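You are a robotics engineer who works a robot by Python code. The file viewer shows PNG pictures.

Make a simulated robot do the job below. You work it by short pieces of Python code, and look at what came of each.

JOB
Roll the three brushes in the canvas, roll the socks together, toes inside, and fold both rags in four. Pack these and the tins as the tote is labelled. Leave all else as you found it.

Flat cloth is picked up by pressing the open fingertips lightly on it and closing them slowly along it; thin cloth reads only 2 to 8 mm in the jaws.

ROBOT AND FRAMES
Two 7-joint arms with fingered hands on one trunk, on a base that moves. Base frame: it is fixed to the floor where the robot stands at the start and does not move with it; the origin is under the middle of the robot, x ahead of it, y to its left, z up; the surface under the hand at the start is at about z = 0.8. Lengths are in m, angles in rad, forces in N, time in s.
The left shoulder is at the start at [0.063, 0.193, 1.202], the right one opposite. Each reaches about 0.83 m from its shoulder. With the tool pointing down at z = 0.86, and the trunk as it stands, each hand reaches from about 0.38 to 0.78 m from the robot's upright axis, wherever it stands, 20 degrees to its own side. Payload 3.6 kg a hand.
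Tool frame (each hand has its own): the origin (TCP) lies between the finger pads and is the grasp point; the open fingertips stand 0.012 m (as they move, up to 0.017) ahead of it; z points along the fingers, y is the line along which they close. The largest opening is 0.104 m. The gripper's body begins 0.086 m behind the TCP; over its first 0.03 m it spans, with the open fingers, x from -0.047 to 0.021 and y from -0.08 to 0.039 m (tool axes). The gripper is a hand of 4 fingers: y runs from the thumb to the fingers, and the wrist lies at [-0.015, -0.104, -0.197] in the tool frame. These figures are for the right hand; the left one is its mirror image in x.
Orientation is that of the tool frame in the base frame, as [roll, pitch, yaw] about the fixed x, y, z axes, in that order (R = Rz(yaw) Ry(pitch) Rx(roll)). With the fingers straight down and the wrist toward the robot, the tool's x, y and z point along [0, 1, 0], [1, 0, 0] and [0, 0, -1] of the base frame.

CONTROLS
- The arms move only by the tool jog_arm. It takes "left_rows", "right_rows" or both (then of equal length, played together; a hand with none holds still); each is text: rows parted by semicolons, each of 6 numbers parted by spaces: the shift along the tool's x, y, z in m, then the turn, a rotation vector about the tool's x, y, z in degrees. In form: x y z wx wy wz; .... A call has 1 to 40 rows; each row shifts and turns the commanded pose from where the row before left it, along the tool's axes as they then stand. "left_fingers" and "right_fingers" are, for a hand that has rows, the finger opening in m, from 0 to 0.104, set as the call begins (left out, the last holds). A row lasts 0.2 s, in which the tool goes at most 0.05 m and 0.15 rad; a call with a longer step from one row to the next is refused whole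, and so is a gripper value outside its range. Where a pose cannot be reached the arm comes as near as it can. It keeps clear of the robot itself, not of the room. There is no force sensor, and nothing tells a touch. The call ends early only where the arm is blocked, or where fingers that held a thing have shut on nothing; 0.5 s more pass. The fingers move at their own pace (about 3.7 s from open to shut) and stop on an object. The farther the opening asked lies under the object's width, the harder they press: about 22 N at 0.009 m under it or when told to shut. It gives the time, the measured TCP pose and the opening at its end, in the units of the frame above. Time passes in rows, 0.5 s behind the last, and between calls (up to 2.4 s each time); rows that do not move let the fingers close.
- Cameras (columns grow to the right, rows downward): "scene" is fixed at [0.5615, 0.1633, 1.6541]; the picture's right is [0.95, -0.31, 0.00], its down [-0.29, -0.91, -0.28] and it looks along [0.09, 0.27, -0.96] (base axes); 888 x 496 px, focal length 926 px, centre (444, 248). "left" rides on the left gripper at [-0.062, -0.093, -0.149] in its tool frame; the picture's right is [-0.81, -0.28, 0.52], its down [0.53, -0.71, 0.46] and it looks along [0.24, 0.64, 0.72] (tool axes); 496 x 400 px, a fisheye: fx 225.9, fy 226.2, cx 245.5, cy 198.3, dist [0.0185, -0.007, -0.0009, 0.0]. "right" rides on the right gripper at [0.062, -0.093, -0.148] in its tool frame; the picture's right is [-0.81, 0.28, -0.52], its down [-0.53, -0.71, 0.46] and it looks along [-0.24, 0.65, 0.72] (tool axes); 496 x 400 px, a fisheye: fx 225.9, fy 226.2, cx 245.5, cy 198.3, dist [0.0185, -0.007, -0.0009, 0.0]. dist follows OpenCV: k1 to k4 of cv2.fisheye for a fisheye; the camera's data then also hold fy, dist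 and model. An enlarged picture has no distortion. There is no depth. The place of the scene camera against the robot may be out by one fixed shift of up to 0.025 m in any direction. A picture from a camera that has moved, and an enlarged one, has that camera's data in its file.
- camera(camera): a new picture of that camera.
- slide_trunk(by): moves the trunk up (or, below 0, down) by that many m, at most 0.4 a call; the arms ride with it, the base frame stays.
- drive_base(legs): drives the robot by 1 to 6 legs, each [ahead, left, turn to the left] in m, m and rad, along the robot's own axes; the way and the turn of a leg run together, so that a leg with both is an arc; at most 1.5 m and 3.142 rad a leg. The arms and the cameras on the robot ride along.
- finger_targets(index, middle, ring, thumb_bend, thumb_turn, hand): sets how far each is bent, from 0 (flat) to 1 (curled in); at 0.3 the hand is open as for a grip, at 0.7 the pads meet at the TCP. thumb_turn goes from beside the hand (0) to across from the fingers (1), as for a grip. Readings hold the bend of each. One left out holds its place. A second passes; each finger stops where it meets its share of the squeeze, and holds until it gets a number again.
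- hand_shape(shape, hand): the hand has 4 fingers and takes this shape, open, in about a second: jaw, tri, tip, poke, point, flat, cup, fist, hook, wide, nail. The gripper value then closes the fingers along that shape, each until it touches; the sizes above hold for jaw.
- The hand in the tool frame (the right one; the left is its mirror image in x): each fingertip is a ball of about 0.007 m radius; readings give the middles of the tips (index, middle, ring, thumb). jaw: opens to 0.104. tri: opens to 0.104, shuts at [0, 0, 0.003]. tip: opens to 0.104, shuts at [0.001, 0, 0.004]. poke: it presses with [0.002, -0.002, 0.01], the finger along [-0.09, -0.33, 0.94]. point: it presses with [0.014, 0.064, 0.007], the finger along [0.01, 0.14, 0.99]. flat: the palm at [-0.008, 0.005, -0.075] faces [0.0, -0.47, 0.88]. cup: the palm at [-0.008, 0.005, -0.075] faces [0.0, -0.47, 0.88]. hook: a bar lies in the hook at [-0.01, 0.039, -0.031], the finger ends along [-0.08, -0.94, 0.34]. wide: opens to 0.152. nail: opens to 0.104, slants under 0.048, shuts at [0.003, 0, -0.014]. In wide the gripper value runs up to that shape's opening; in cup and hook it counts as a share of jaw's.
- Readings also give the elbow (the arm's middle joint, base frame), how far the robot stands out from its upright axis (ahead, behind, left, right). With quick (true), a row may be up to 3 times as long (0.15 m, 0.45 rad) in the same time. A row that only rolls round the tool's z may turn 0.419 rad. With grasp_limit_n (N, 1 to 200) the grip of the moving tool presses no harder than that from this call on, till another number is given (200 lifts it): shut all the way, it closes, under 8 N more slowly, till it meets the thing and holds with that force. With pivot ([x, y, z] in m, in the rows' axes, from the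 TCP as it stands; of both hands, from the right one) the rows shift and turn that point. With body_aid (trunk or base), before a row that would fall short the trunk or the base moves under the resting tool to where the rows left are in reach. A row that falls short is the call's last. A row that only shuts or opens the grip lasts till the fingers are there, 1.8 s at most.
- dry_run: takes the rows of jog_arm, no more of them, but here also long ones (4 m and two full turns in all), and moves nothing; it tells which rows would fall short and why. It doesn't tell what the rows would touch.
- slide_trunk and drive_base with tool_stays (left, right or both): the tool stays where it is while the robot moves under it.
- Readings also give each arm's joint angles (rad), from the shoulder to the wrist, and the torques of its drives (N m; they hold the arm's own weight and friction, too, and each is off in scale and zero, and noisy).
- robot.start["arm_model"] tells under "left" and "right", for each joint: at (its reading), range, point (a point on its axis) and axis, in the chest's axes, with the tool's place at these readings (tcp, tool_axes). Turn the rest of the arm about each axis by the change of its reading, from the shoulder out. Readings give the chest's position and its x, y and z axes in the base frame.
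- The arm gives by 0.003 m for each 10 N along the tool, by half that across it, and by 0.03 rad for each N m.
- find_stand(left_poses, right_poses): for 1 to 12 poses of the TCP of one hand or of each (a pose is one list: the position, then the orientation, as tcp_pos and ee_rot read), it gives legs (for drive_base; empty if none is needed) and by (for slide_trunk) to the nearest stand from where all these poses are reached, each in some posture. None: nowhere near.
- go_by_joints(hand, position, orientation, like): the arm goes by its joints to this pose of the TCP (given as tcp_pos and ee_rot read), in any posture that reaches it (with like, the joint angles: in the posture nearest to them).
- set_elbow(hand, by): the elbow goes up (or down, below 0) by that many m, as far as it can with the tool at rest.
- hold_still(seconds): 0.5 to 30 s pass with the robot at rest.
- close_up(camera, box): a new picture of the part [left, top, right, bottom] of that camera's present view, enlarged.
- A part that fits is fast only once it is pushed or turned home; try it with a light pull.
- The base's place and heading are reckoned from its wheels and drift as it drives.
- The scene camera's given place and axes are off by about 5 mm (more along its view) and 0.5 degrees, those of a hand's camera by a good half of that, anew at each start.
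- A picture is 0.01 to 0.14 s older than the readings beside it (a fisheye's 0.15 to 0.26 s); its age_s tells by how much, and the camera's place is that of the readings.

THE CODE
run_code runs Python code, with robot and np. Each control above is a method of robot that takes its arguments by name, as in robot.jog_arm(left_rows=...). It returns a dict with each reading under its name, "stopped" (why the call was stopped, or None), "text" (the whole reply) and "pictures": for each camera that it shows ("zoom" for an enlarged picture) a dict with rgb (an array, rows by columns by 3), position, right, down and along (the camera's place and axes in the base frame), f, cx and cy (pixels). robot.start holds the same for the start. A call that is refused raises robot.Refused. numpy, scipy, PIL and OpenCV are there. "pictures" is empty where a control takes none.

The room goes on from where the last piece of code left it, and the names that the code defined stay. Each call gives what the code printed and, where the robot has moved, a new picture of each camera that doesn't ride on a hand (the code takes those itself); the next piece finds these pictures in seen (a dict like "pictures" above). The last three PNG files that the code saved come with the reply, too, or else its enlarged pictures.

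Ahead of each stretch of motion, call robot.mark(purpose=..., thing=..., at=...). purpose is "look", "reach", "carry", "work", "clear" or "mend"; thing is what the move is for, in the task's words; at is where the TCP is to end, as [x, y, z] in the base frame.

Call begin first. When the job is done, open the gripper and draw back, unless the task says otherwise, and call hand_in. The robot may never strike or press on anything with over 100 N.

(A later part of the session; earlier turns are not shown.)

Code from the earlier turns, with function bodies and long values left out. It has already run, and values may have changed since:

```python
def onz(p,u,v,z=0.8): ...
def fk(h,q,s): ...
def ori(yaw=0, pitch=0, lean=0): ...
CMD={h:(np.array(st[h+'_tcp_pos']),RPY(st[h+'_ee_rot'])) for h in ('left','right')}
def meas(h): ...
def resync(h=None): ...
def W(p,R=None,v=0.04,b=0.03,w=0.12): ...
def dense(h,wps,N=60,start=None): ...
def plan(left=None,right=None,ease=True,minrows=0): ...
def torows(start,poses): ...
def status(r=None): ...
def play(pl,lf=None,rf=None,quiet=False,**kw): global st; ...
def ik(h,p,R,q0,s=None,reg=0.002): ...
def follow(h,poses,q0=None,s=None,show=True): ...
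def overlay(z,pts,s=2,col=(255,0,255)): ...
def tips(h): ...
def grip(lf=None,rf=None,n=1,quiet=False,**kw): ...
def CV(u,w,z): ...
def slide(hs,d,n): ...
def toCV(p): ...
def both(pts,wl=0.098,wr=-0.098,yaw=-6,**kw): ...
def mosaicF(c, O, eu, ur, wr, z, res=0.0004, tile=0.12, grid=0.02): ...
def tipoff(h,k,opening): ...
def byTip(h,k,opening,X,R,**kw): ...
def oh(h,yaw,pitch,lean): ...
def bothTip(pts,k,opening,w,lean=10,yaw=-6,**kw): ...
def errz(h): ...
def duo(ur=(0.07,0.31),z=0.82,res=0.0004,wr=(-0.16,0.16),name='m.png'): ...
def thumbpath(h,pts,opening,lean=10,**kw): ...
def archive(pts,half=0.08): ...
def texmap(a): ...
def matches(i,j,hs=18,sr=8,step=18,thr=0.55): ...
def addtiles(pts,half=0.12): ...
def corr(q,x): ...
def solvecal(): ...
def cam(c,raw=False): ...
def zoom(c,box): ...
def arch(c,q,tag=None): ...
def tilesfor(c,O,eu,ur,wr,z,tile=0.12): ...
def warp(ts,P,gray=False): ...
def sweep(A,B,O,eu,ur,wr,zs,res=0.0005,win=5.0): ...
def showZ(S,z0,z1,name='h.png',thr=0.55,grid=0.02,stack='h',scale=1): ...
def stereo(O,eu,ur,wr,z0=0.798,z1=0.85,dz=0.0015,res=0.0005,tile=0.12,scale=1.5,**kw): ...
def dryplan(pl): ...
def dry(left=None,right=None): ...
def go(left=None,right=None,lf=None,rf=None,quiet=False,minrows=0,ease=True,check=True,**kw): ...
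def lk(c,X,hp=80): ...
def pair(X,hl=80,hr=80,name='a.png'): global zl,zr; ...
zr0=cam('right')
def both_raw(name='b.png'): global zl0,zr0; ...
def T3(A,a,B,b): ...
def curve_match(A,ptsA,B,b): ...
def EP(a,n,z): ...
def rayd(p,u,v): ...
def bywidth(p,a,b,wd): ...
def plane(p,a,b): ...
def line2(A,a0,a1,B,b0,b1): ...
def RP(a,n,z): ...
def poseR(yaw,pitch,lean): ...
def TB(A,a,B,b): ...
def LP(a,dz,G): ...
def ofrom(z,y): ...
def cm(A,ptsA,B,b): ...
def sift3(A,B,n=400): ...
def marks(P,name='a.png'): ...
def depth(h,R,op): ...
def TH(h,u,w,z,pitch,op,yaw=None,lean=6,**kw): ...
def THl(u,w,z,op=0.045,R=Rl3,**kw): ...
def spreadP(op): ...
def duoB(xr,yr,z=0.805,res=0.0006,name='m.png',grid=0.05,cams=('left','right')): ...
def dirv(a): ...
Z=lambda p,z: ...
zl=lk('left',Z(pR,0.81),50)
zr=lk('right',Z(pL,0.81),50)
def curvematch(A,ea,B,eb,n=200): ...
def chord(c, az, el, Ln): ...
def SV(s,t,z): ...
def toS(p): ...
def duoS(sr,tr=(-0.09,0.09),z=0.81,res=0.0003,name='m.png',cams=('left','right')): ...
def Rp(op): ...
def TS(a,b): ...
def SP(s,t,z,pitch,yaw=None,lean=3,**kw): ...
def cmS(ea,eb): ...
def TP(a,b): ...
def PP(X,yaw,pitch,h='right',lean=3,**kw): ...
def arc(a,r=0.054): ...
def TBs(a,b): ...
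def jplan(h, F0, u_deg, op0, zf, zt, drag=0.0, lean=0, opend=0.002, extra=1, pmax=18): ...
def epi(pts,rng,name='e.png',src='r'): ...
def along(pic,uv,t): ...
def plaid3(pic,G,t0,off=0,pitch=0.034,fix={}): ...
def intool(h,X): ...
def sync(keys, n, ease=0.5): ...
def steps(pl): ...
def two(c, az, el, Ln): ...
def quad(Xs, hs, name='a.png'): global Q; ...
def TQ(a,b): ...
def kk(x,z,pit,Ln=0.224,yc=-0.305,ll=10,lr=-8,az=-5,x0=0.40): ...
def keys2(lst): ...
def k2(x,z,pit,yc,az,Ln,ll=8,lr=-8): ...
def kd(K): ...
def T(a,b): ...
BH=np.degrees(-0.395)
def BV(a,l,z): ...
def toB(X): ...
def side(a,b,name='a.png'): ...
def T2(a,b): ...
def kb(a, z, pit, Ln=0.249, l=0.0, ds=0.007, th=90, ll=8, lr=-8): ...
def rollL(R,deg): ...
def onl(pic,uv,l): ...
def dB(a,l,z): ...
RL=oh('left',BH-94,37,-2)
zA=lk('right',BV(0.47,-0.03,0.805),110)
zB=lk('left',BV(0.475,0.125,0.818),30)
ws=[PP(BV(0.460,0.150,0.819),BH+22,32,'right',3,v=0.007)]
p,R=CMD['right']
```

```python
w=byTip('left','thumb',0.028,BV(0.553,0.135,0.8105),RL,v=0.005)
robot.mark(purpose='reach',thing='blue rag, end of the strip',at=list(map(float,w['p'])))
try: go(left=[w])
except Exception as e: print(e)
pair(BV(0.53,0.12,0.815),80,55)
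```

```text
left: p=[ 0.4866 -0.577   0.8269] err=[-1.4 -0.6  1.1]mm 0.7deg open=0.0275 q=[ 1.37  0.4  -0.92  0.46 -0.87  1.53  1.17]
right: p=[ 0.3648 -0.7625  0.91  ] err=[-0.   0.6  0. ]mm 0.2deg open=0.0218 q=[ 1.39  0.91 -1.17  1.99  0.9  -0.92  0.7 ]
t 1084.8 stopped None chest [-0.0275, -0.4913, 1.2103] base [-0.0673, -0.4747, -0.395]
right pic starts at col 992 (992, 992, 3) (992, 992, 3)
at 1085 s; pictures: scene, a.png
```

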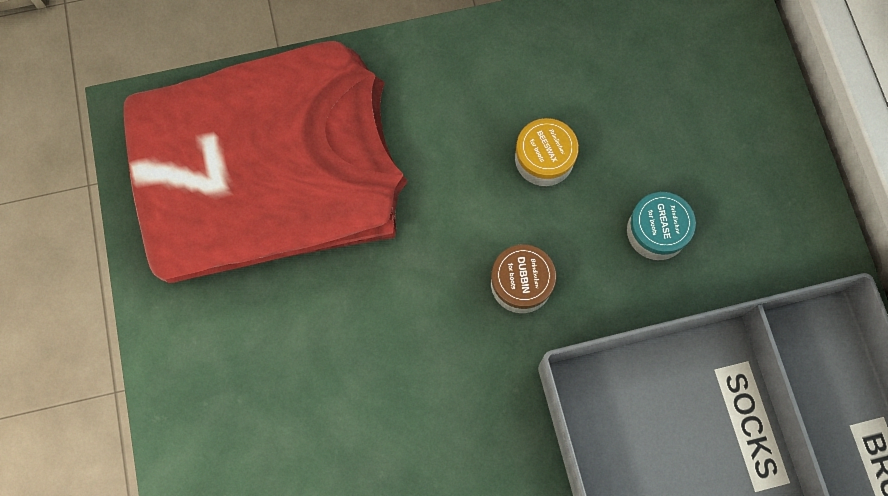

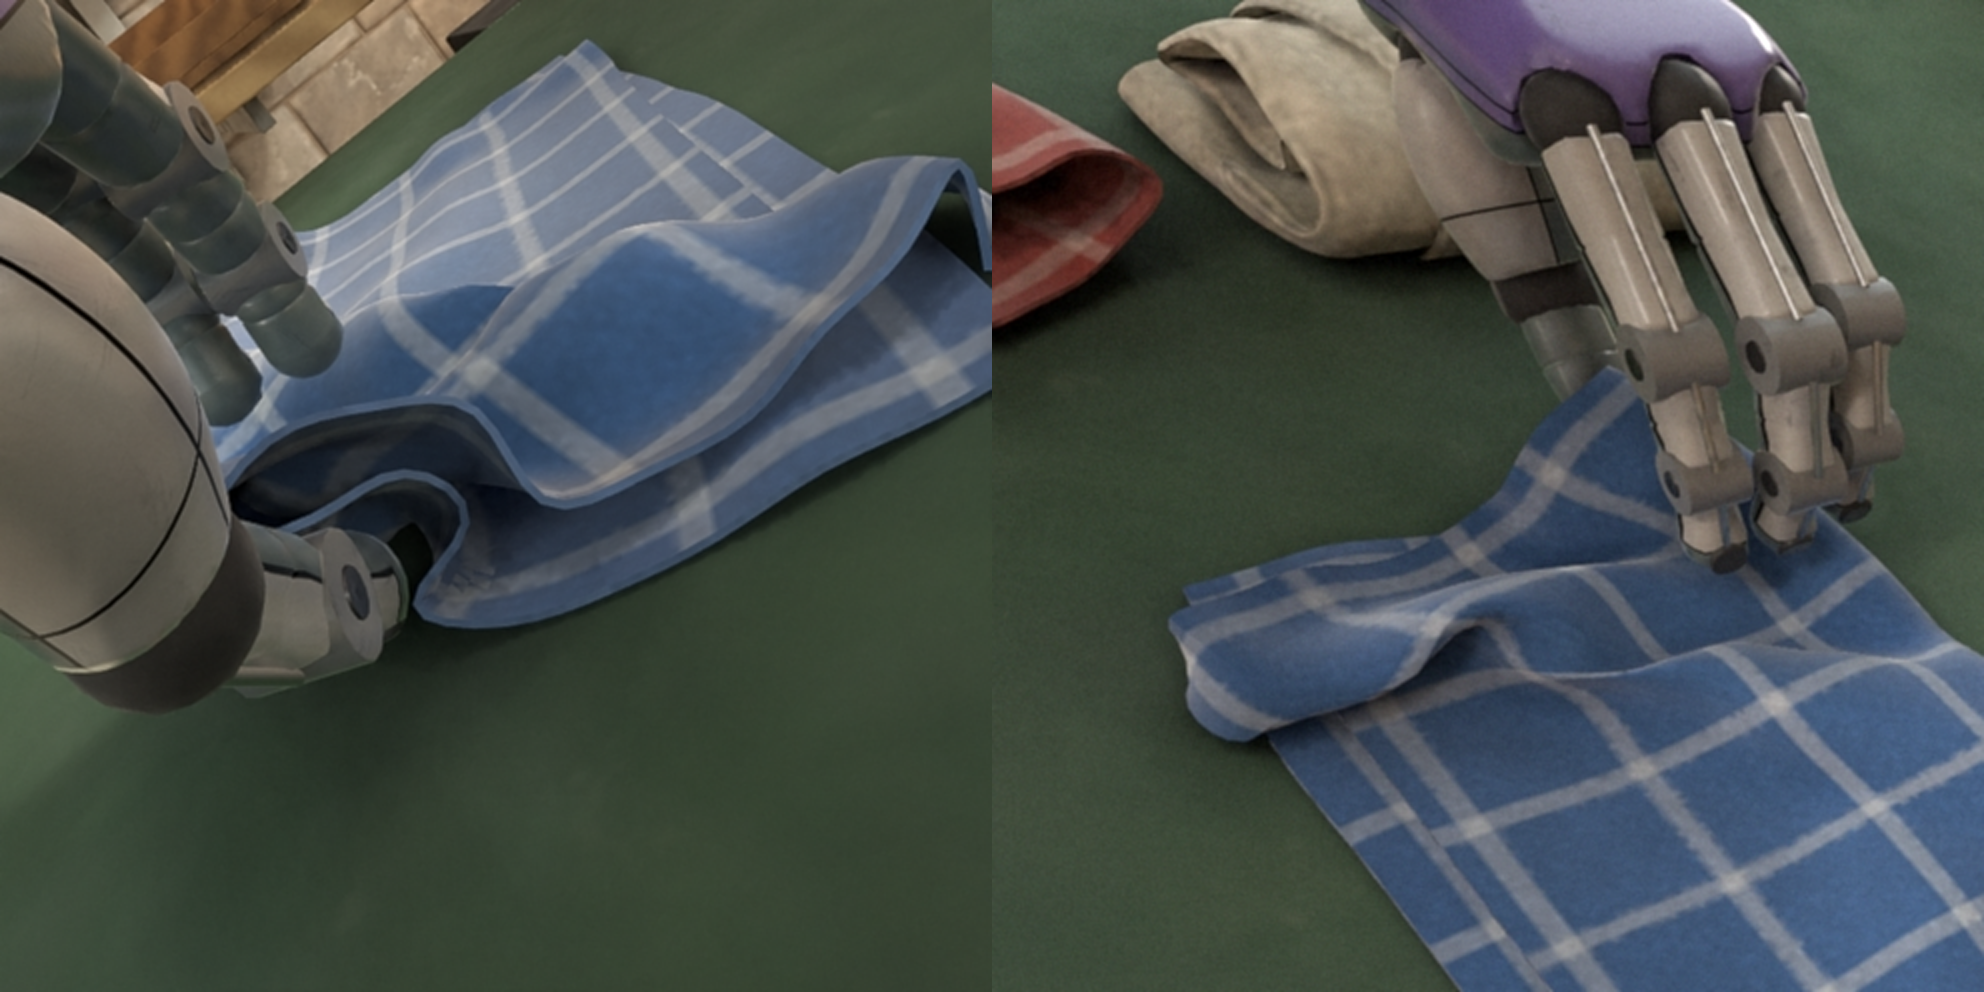

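```python
go(left=[byTip('left','thumb',0.028,BV(0.546,0.118,0.812),RL,v=0.007)],quiet=True)
pl=[]
for i in range(1,8):
    op=max(0.003,0.028-0.0056*i); f=min(1,i/5)
    w=byTip('left','thumb',op,BV(0.546-0.002*f,0.118-0.002*f,0.812+0.004*f),RL); pl.append((w['p'],RL))
robot.mark(purpose='work',thing='blue rag, second fold',at=list(map(float,pl[-1][0])))
play({'left':pl},lf=0.0,grasp_limit_n=15)
pair(BV(0.53,0.11,0.82),70,55,'b.png')
w=PP(BV(0.541,0.095,0.875),BH-90,24,'left',0,v=0.012)
robot.mark(purpose='work',thing='blue rag, second fold',at=list(map(float,w['p'])))
try: go(left=[w])
except Exception as e: print(e)
pair(BV(0.53,0.08,0.85),90,75)
```

```text
left: p=[ 0.4763 -0.582   0.8253] err=[-0.5 -0.5  1.5]mm 0.7deg open=0.0 q=[ 1.32  0.44 -0.92  0.61 -0.86  1.46  1.22]
right: p=[ 0.3647 -0.7625  0.9101] err=[-0.1  0.6  0.1]mm 0.2deg open=0.0218 q=[ 1.39  0.91 -1.17  1.99  0.9  -0.92  0.7 ]
t 1087.8 stopped None chest [-0.0276, -0.4912, 1.2103] base [-0.0673, -0.4747, -0.395]
right pic starts at col 992 (992, 992, 3) (992, 992, 3)
left: p=[ 0.4674 -0.5939  0.8794] err=[-1.6 -0.2  1.2]mm 0.7deg open=0.0 q=[ 1.36  0.65 -1.02  1.18 -1.02  1.18  1.68]
right: p=[ 0.3647 -0.7625  0.91  ] err=[-0.1  0.6  0. ]mm 0.2deg open=0.0218 q=[ 1.39  0.91 -1.17  1.99  0.9  -0.92  0.7 ]
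t 1089.5 stopped None chest [-0.0276, -0.4912, 1.2103] base [-0.0673, -0.4747, -0.395]
right pic starts at col 992 (992, 992, 3) (992, 992, 3)
at 1090 s; pictures: scene, b.png, a.png
```

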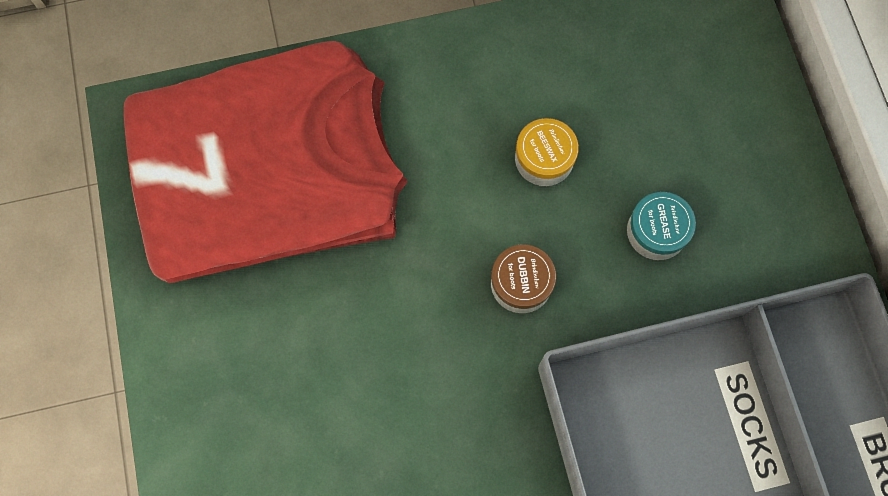

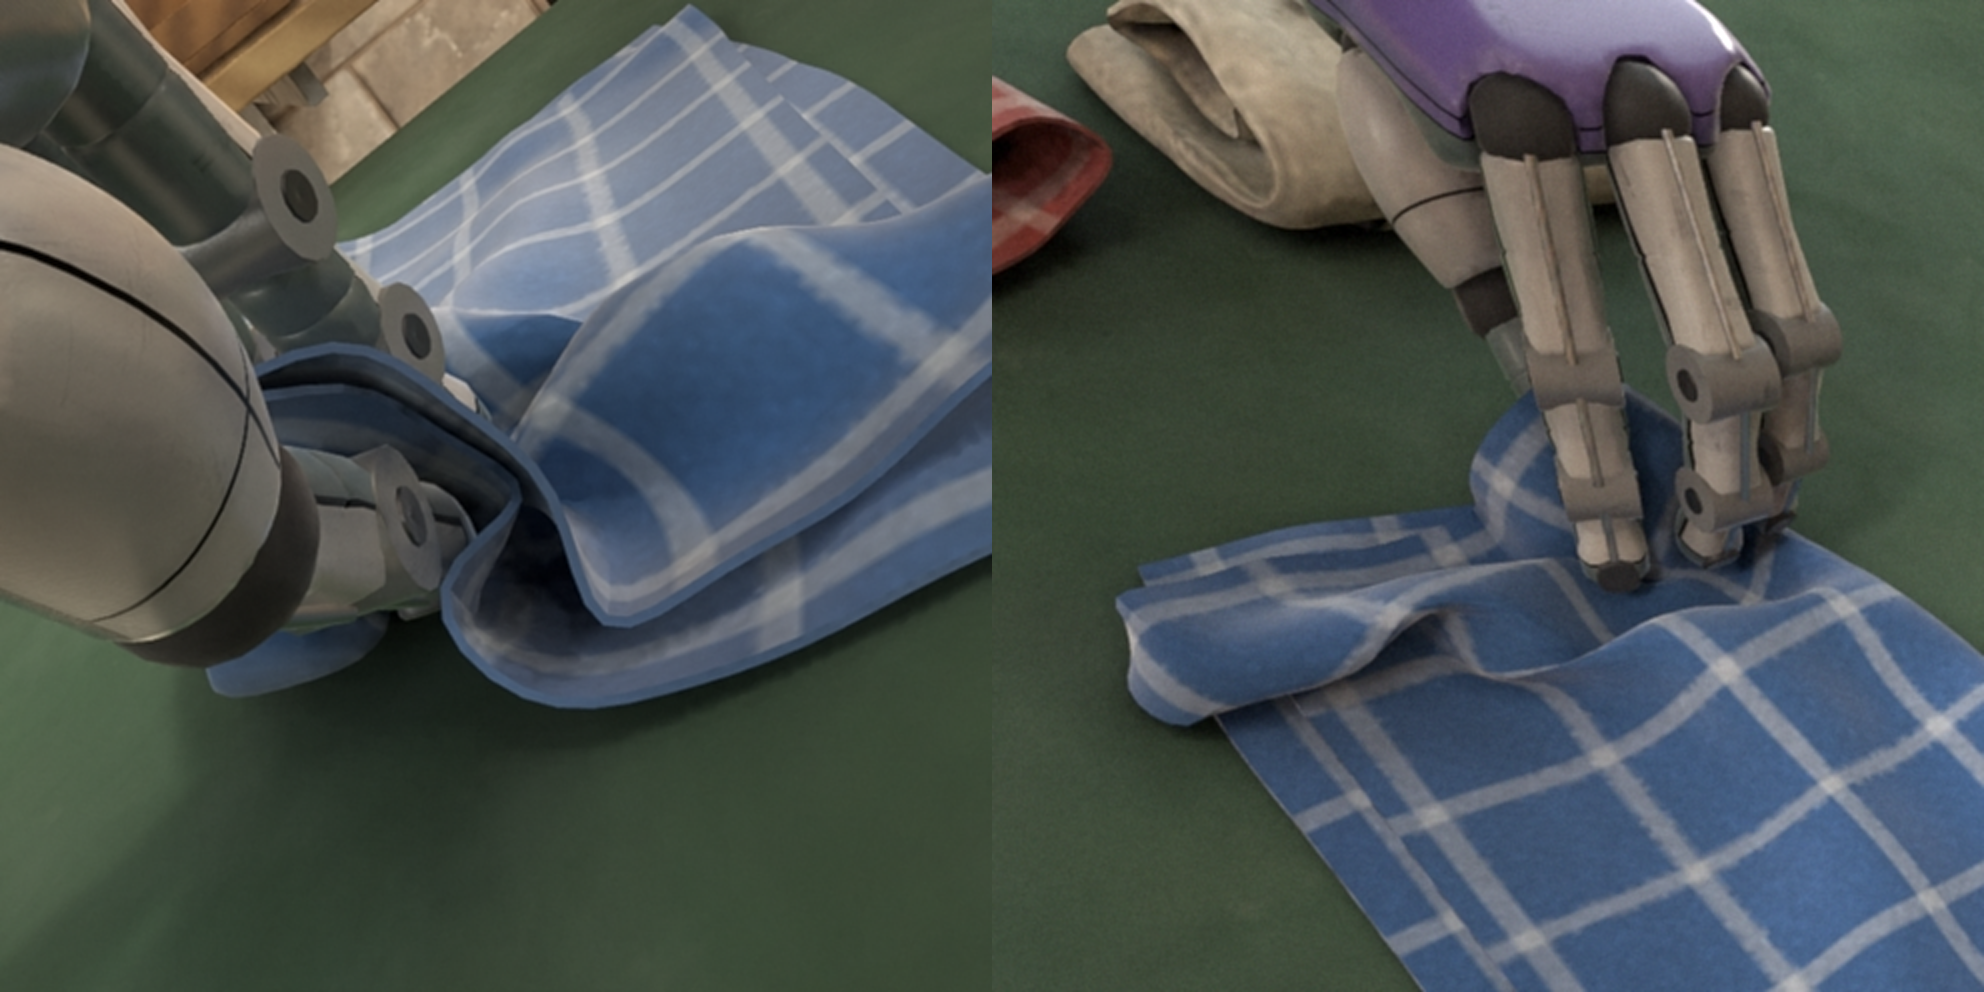

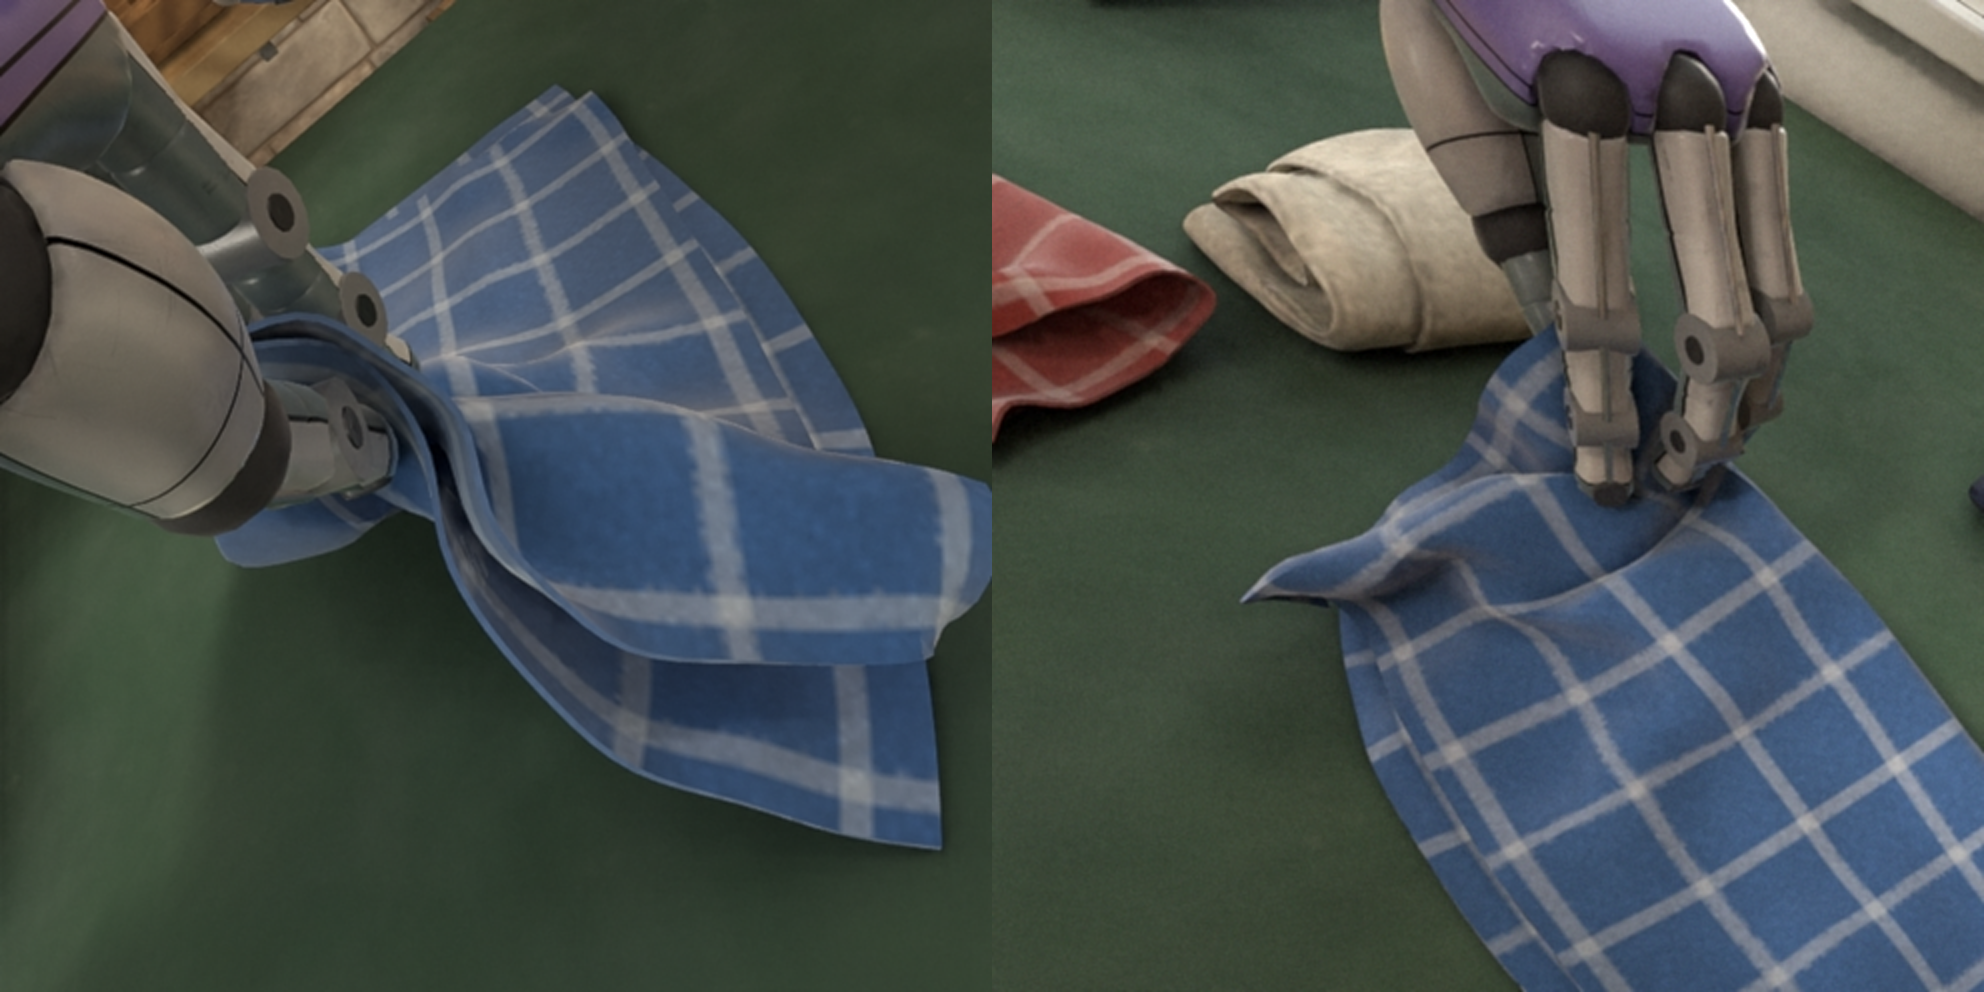

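```python
robot.mark(purpose='work',thing='blue rag, second fold',at=list(map(float,CMD['left'][0])))
st=robot.drive_base(legs=[[0.05,-0.005,-0.22]],tool_stays='left'); resync(); status()
print(toB(CMD['left'][0]),toB(CMD['right'][0]))
both_raw()
pair(BV(0.52,-0.04,0.81),75,105)
```

```text
left: p=[ 0.4683 -0.5927  0.8798] err=[0. 0. 0.]mm 0.0deg open=0.0 q=[ 1.04  1.14 -0.88  1.62 -0.85  0.94  1.67]
right: p=[ 0.334  -0.8784  0.9101] err=[0. 0. 0.]mm 0.0deg open=0.0218 q=[ 1.39  0.91 -1.17  1.99  0.9  -0.92  0.7 ]
t 1093.1 stopped None chest [0.0094, -0.529, 1.2103] base [-0.027, -0.5023, -0.614]
[0.5399 0.097  0.8798] [ 0.5259 -0.2183  0.9101]
right pic starts at col 992 (992, 992, 3) (992, 992, 3)
at 1094 s; pictures: scene, b.png, a.png
```

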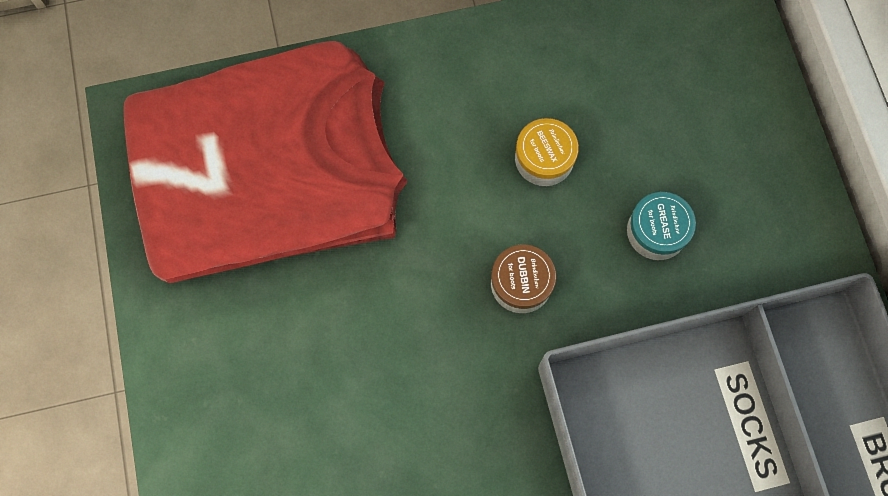

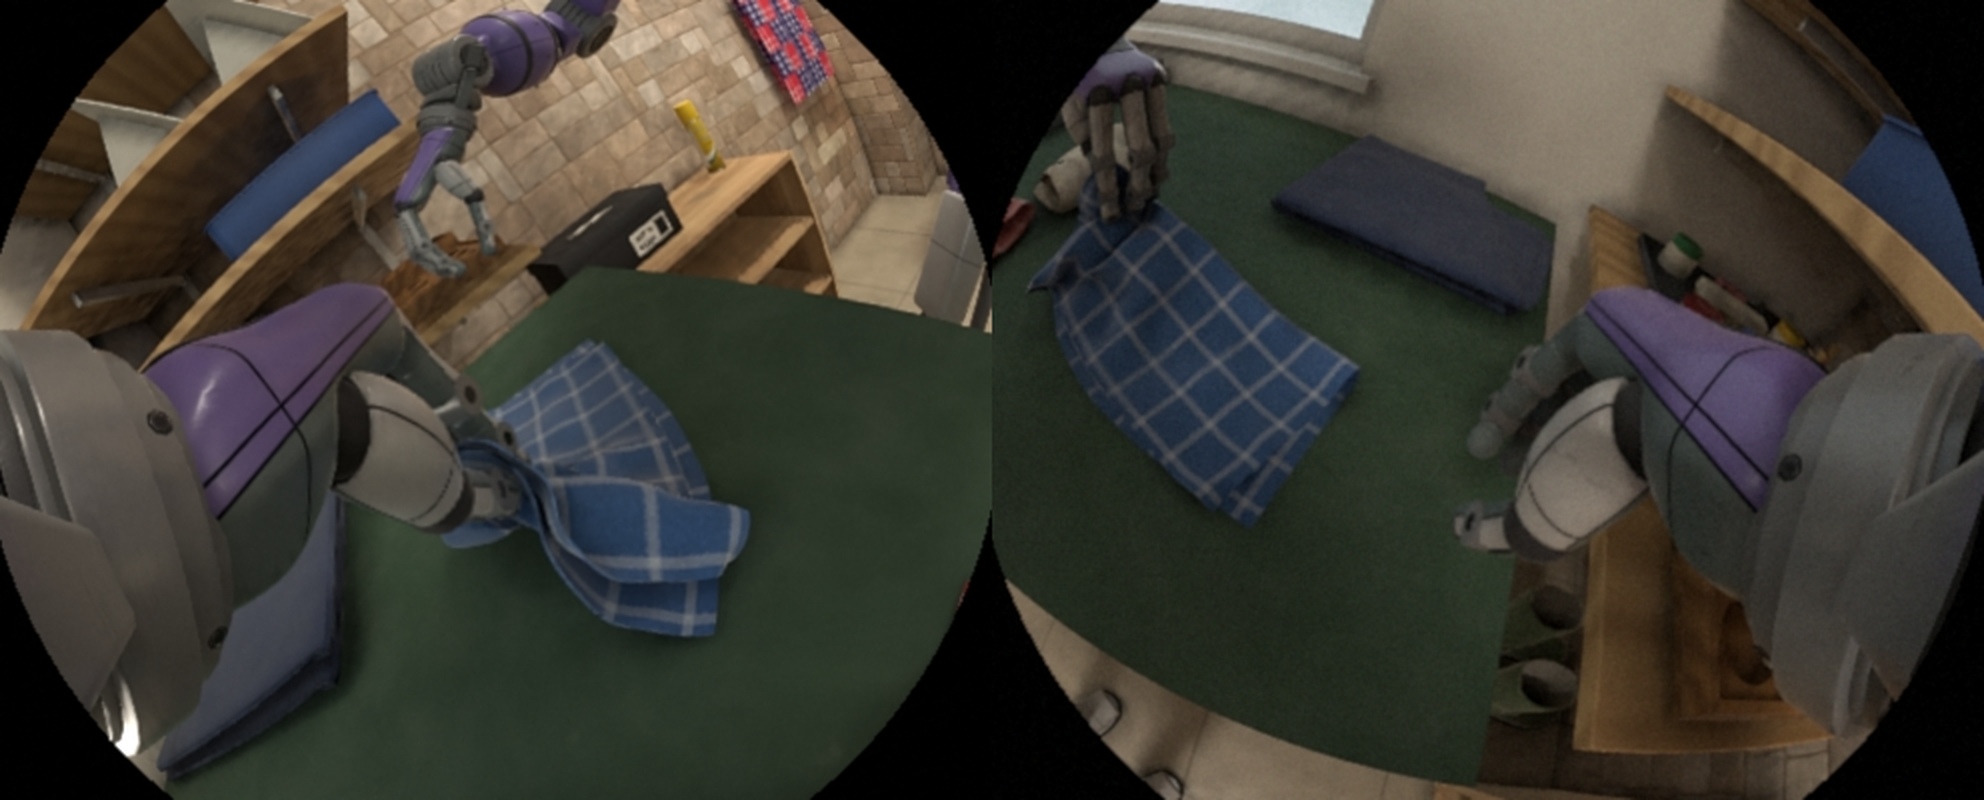

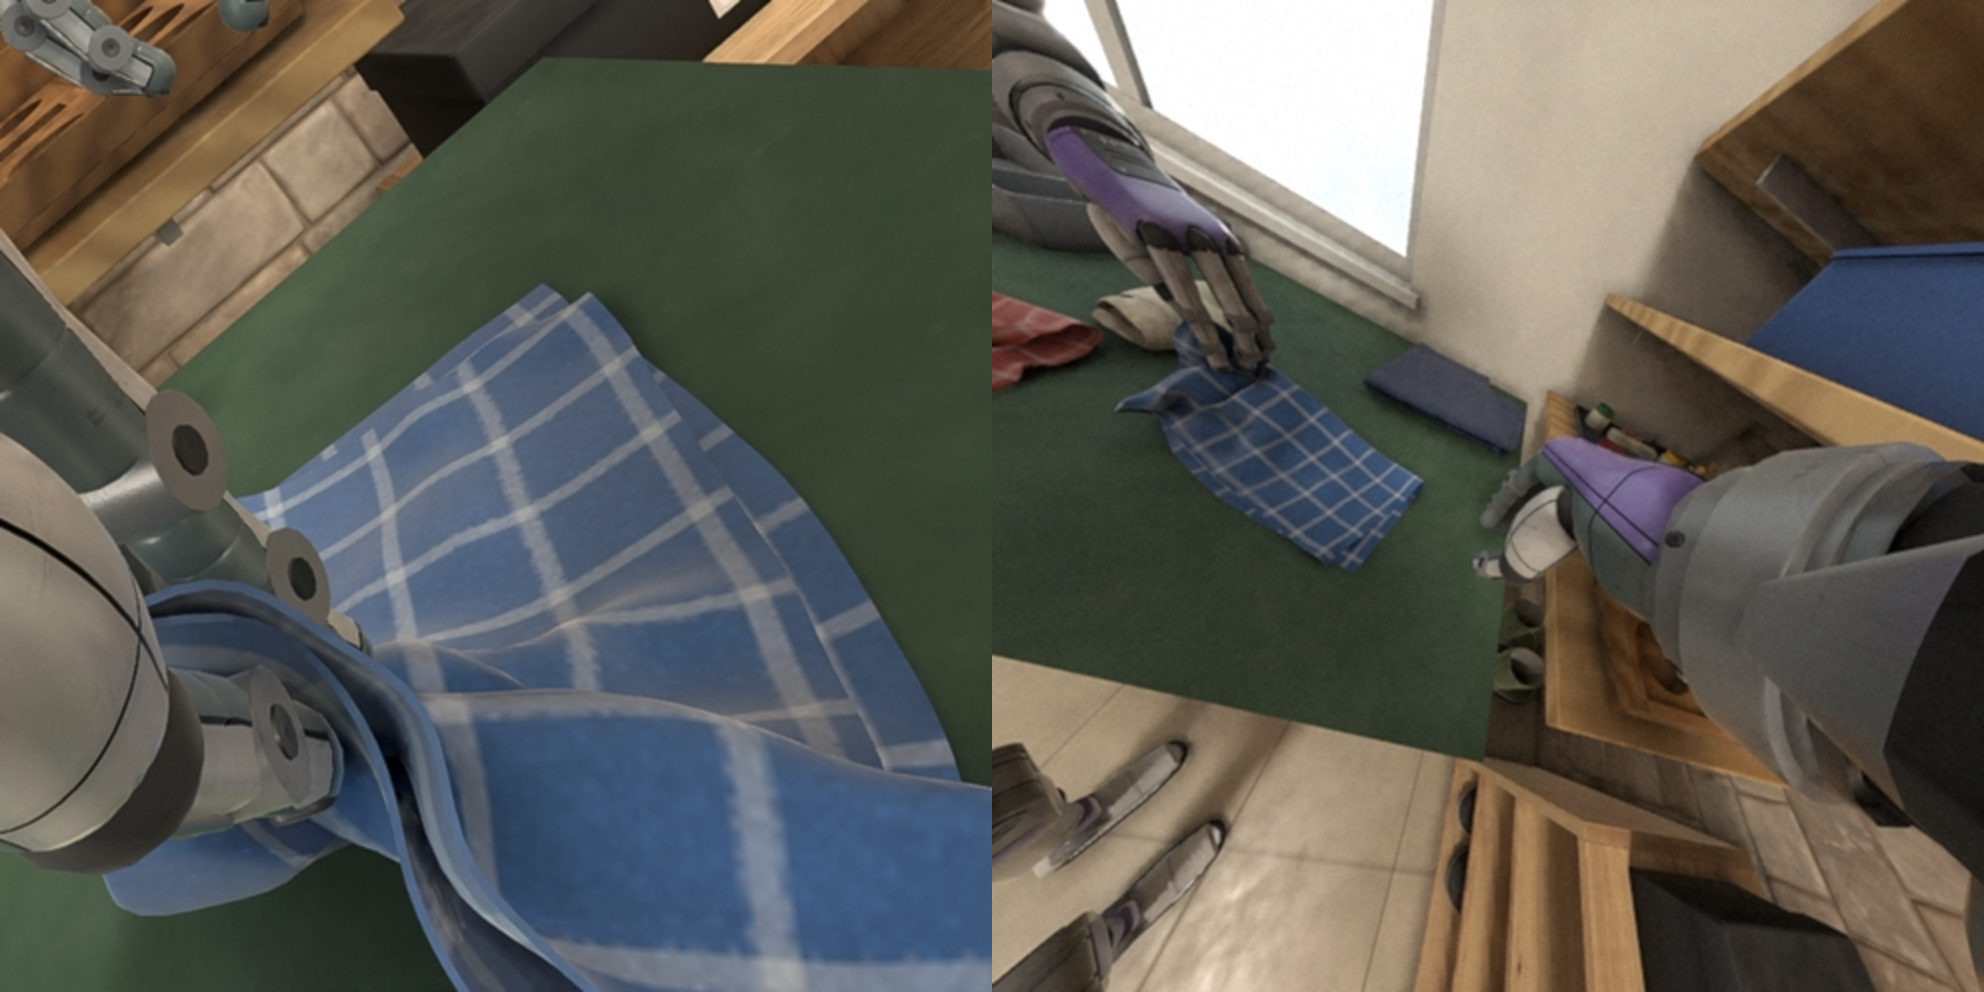

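```python
for nm,uv,z in [('bot',(1255,524),0.802),('top',(1217,508),0.805),('tube',(1360,372),0.81),('shelf',(1575,748),0.83)]:
    X=onz(zr0,(uv[0]-992)/2,uv[1]/2,z); print(nm,toB(X),X.round(3))
kl=[PP(BV(0.543,0.045,0.912),BH-90,6,'left',0),PP(BV(0.546,-0.02,0.915),BH-90,-16,'left',0)]
kr=[W(BV(0.47,-0.245,0.92),oh('right',BH+22,8,10)),W(BV(0.42,-0.265,0.925),oh('right',BH+30,10,10))]
pl=sync({'left':kl,'right':kr},12,ease=0.4); ok=dryplan(pl); print(ok)
if ok:
    robot.mark(purpose='work',thing='blue rag, second fold',at=list(map(float,kl[-1]['p'])))
    try: play(pl)
    except Exception as e: print(e)
    pair(BV(0.52,-0.04,0.85),100,75)
```

```text
bot [ 0.4813 -0.1311  0.802 ] [ 0.326 -0.781  0.802]
top [ 0.4718 -0.1086  0.805 ] [ 0.326 -0.756  0.805]
tube [ 0.6155 -0.1068  0.81  ] [ 0.46 -0.81  0.81]
shelf [ 0.4677 -0.3509  0.83  ] [ 0.229 -0.978  0.83 ]
True
left: p=[ 0.4288 -0.7038  0.9186] err=[0.3 0.2 0.2]mm 0.3deg open=0.0 q=[ 1.63  0.68 -1.25  1.71 -1.71  1.34  2.76]
right: p=[ 0.2184 -0.8809  0.9252] err=[ 0.1 -0.2  0.2]mm 0.4deg open=0.0218 q=[ 1.3   1.35 -1.18  2.21  1.36 -0.58  0.11]
t 1096.6 stopped None chest [0.0095, -0.5291, 1.2103] base [-0.027, -0.5024, -0.614]
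right pic starts at col 992 (992, 992, 3) (992, 992, 3)
at 1097 s; pictures: scene, a.png
```

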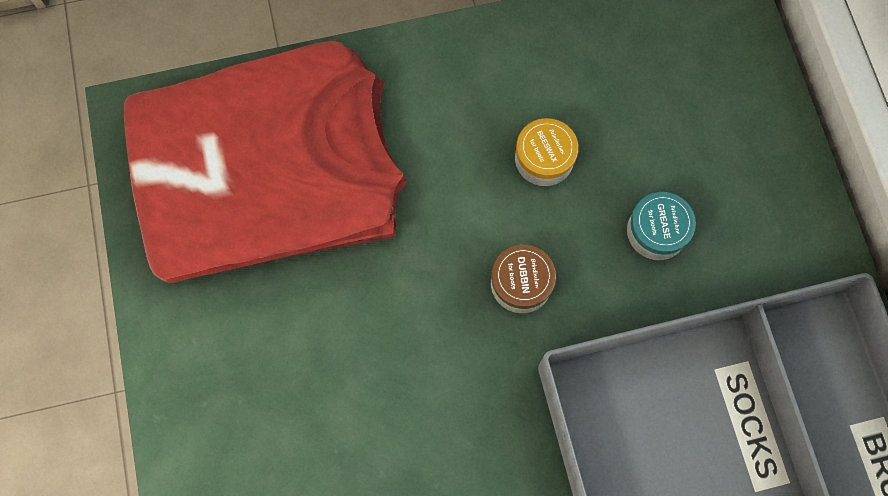

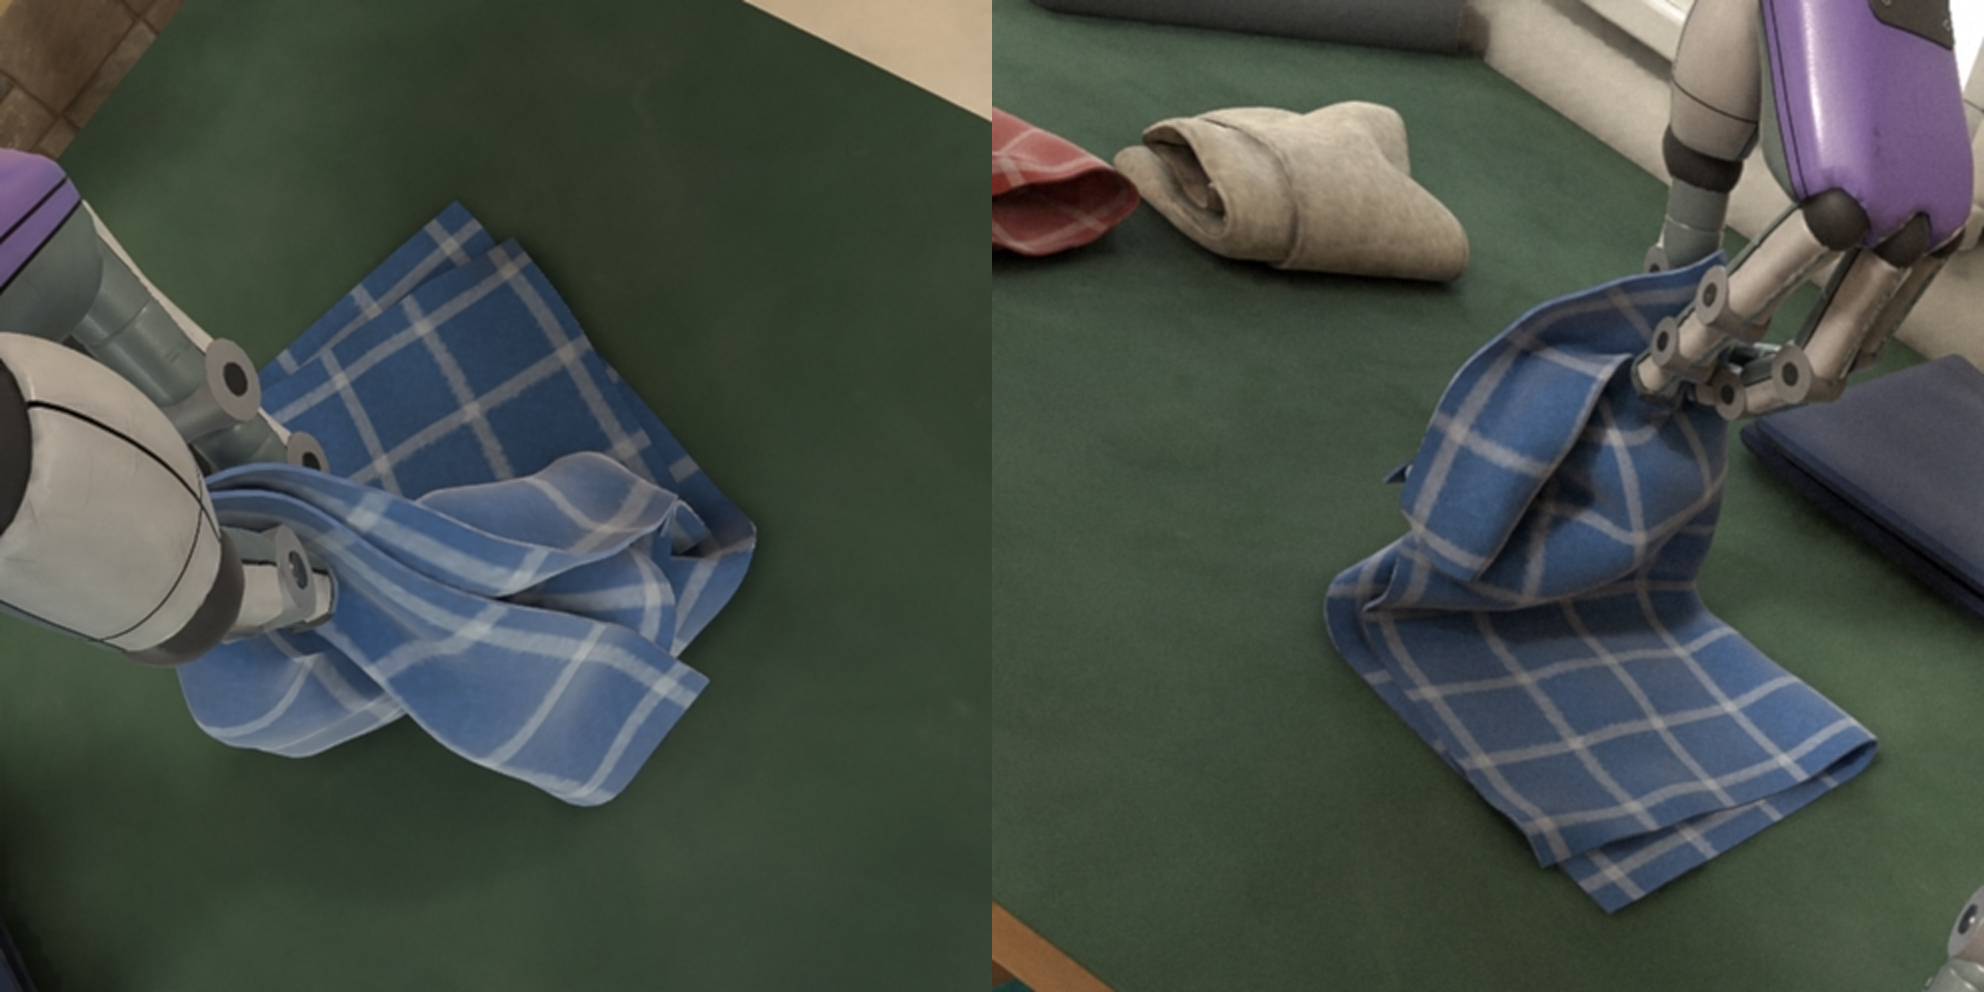

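```python
for nm,a,b in [('L4corner',(708,681),(1386,483)),('L3corner',(680,497),(1405,510)),('L3 s(1,0)',(520,575),(1455,437)),('L3 s(2,0)',(372,512),(1518,338)),('L3 fold',(590,452),(1477,580)),('L3 s00',(620,520),(1420,535)),('bot corner',(457,201),(1611,913)),('top corner',(515,238),(1545,868)),('t s8,0',(508,272),(1547,828)),('t s8,2',(340,377),(1722,795)),('nearfold',(755,535),(1330,590))]:
    X,e=TBs(a,b); print(nm,toB(X),round(max(e)*1000,1))
print(toB(onz(zr,(1877-992)/2,748/2,0.808)),toB(onz(zr,(1697-992)/2,590/2,0.808)))
print(np.round([toB(t) for t in tips('left')],3),toB(zl['position']),toB(zr['position']))
pair(BV(0.49,0.0,0.875),75,40)
```

```text
L4corner [0.4903 0.0356 0.8405] 0.5
L3corner [ 0.4736 -0.0027  0.8576] 1.2
L3 s(1,0) [0.503  0.0034 0.8766] 9.6
L3 s(2,0) [ 0.512  -0.0121  0.9197] 14.0
L3 fold [ 0.4857 -0.0246  0.8466] 1.7
L3 s00 [ 0.4842 -0.0036  0.8474] 3.2
bot corner [ 0.4764 -0.1307  0.8033] 0.4
top corner [ 0.4678 -0.107   0.8032] 0.9
t s8,0 [ 0.4754 -0.0959  0.8072] 0.3
t s8,2 [ 0.5435 -0.0995  0.8023] 1.7
nearfold [0.4609 0.0105 0.8195] 0.5
[ 0.621  -0.1042  0.808 ] [0.6086 0.001  0.808 ]
[[ 0.536 -0.022  0.914]
 [ 0.556 -0.023  0.913]
 [ 0.574 -0.02   0.918]
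 [ 0.546 -0.013  0.918]] [0.4834 0.0257 1.0876] [ 0.2956 -0.2928  1.067 ]
right pic starts at col 992 (992, 992, 3) (992, 992, 3)
at 1097 s; pictures: a.png
```

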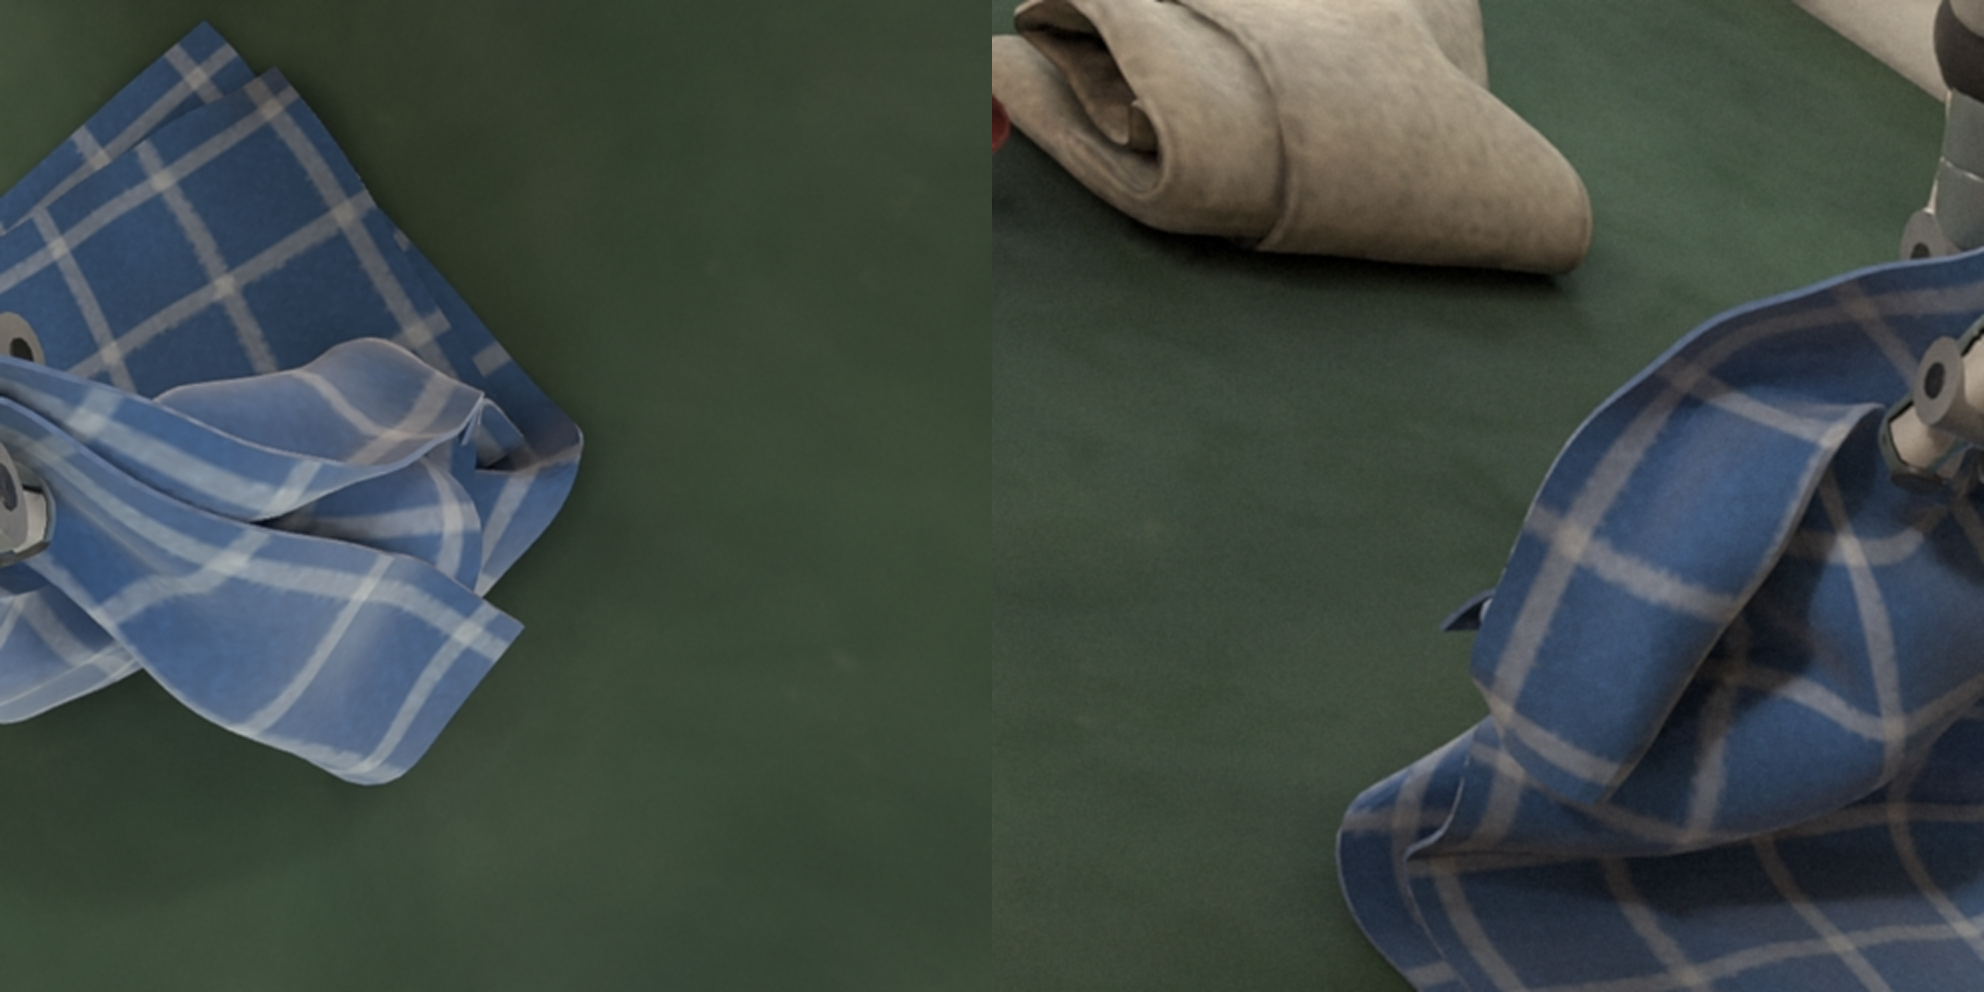

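```python
for a,b in [((95,420),(1683,380)),((290,490),(1568,547)),((400,435),(1503,715)),((522,626),(1443,630))]:
    X,e=TBs(a,b); print(toB(X),round(max(e)*1000,1))
r,e=plaid3(zl,{(0,0):(465,635),(1,0):(370,590),(2,0):(230,560),(0,1):(372,775),(1,1):(258,725),(2,1):(108,612)},{(0,0):0.243,(1,0):0.215,(2,0):0.185,(0,1):0.25,(1,1):0.22,(2,1):0.19},pitch=0.035,fix={(0,0):0.242}); print(e,{k:toB(v[0]).round(3).tolist() for k,v in r.items()})
for yw,pt,ln,yw2,pt2,ln2 in [(85,10,-50,60,32,-30),(80,15,-45,45,35,-15)]:
    X=BV(0.492,0.012,0.862); R=oh('right',BH+yw,pt,ln)
    p0=plan(None,[W(BV(0.41,-0.10,0.92),oh('right',BH+55,12,-20)),PP(X-0.05*R[:,2],BH+yw,pt,'right',ln),PP(X,BH+yw,pt,'right',ln)],True,0)['right']
    save=dict(CMD); CMD['right']=p0[-1]
    p1=sync({'left':[PP(BV(0.556,-0.04,0.895),BH-87,-26,'left',0),PP(BV(0.573,-0.078,0.835),BH-85,-44,'left',0)],'right':[PP(BV(0.48,-0.04,0.885),BH+(yw+yw2)/2,22,'right',(ln+ln2)/2-5),PP(BV(0.493,-0.098,0.828),BH+yw2,pt2,'right',ln2)]},14)
    CMD.update(save)
    pl={'left':[CMD['left']]*len(p0)+p1['left'],'right':p0+p1['right']}
    print(len(p0),len(pl['left']),dryplan(pl))
```

```text
[ 0.5132 -0.0118  0.9187] 13.9
[0.5024 0.0032 0.8772] 9.1
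[ 0.486  -0.002   0.8477] 4.5
[0.4902 0.0356 0.8407] 0.3
0.0012462116894580695 {(0, 0): [0.5, 0.033, 0.846], (1, 0): [0.507, 0.019, 0.877], (2, 0): [0.52, 0.008, 0.907], (0, 1): [0.529, 0.048, 0.839], (1, 1): [0.538, 0.031, 0.868], (2, 1): [0.548, 0.004, 0.887]}
13 27 True
12 26 True
at 1097 s; pictures: scene
```

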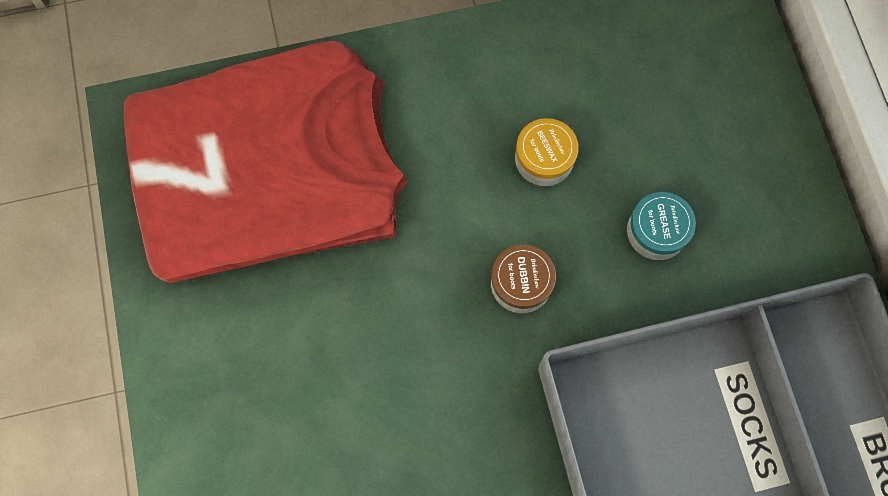

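```python
for a,b in [((95,420),(1855,300)),((290,490),(1683,380)),((400,435),(1568,547)),((482,392),(1475,668)),((305,462),(1660,360)),((375,338),(1605,800)),((160,398),(1875,405))]:
    X,e=TBs(a,b); print(toB(X),round(max(e)*1000,1))
```

```text
[ 0.5226 -0.0152  0.9344] 0.5
[0.5067 0.0026 0.9097] 0.6
[ 0.4892 -0.0003  0.8806] 0.2
[ 0.4735 -0.0029  0.8596] 0.5
[0.5016 0.001  0.9136] 0.1
[ 0.4855 -0.0244  0.847 ] 1.8
[ 0.5203 -0.0203  0.9196] 6.0
at 1097 s; pictures: none, as the robot has not moved
```

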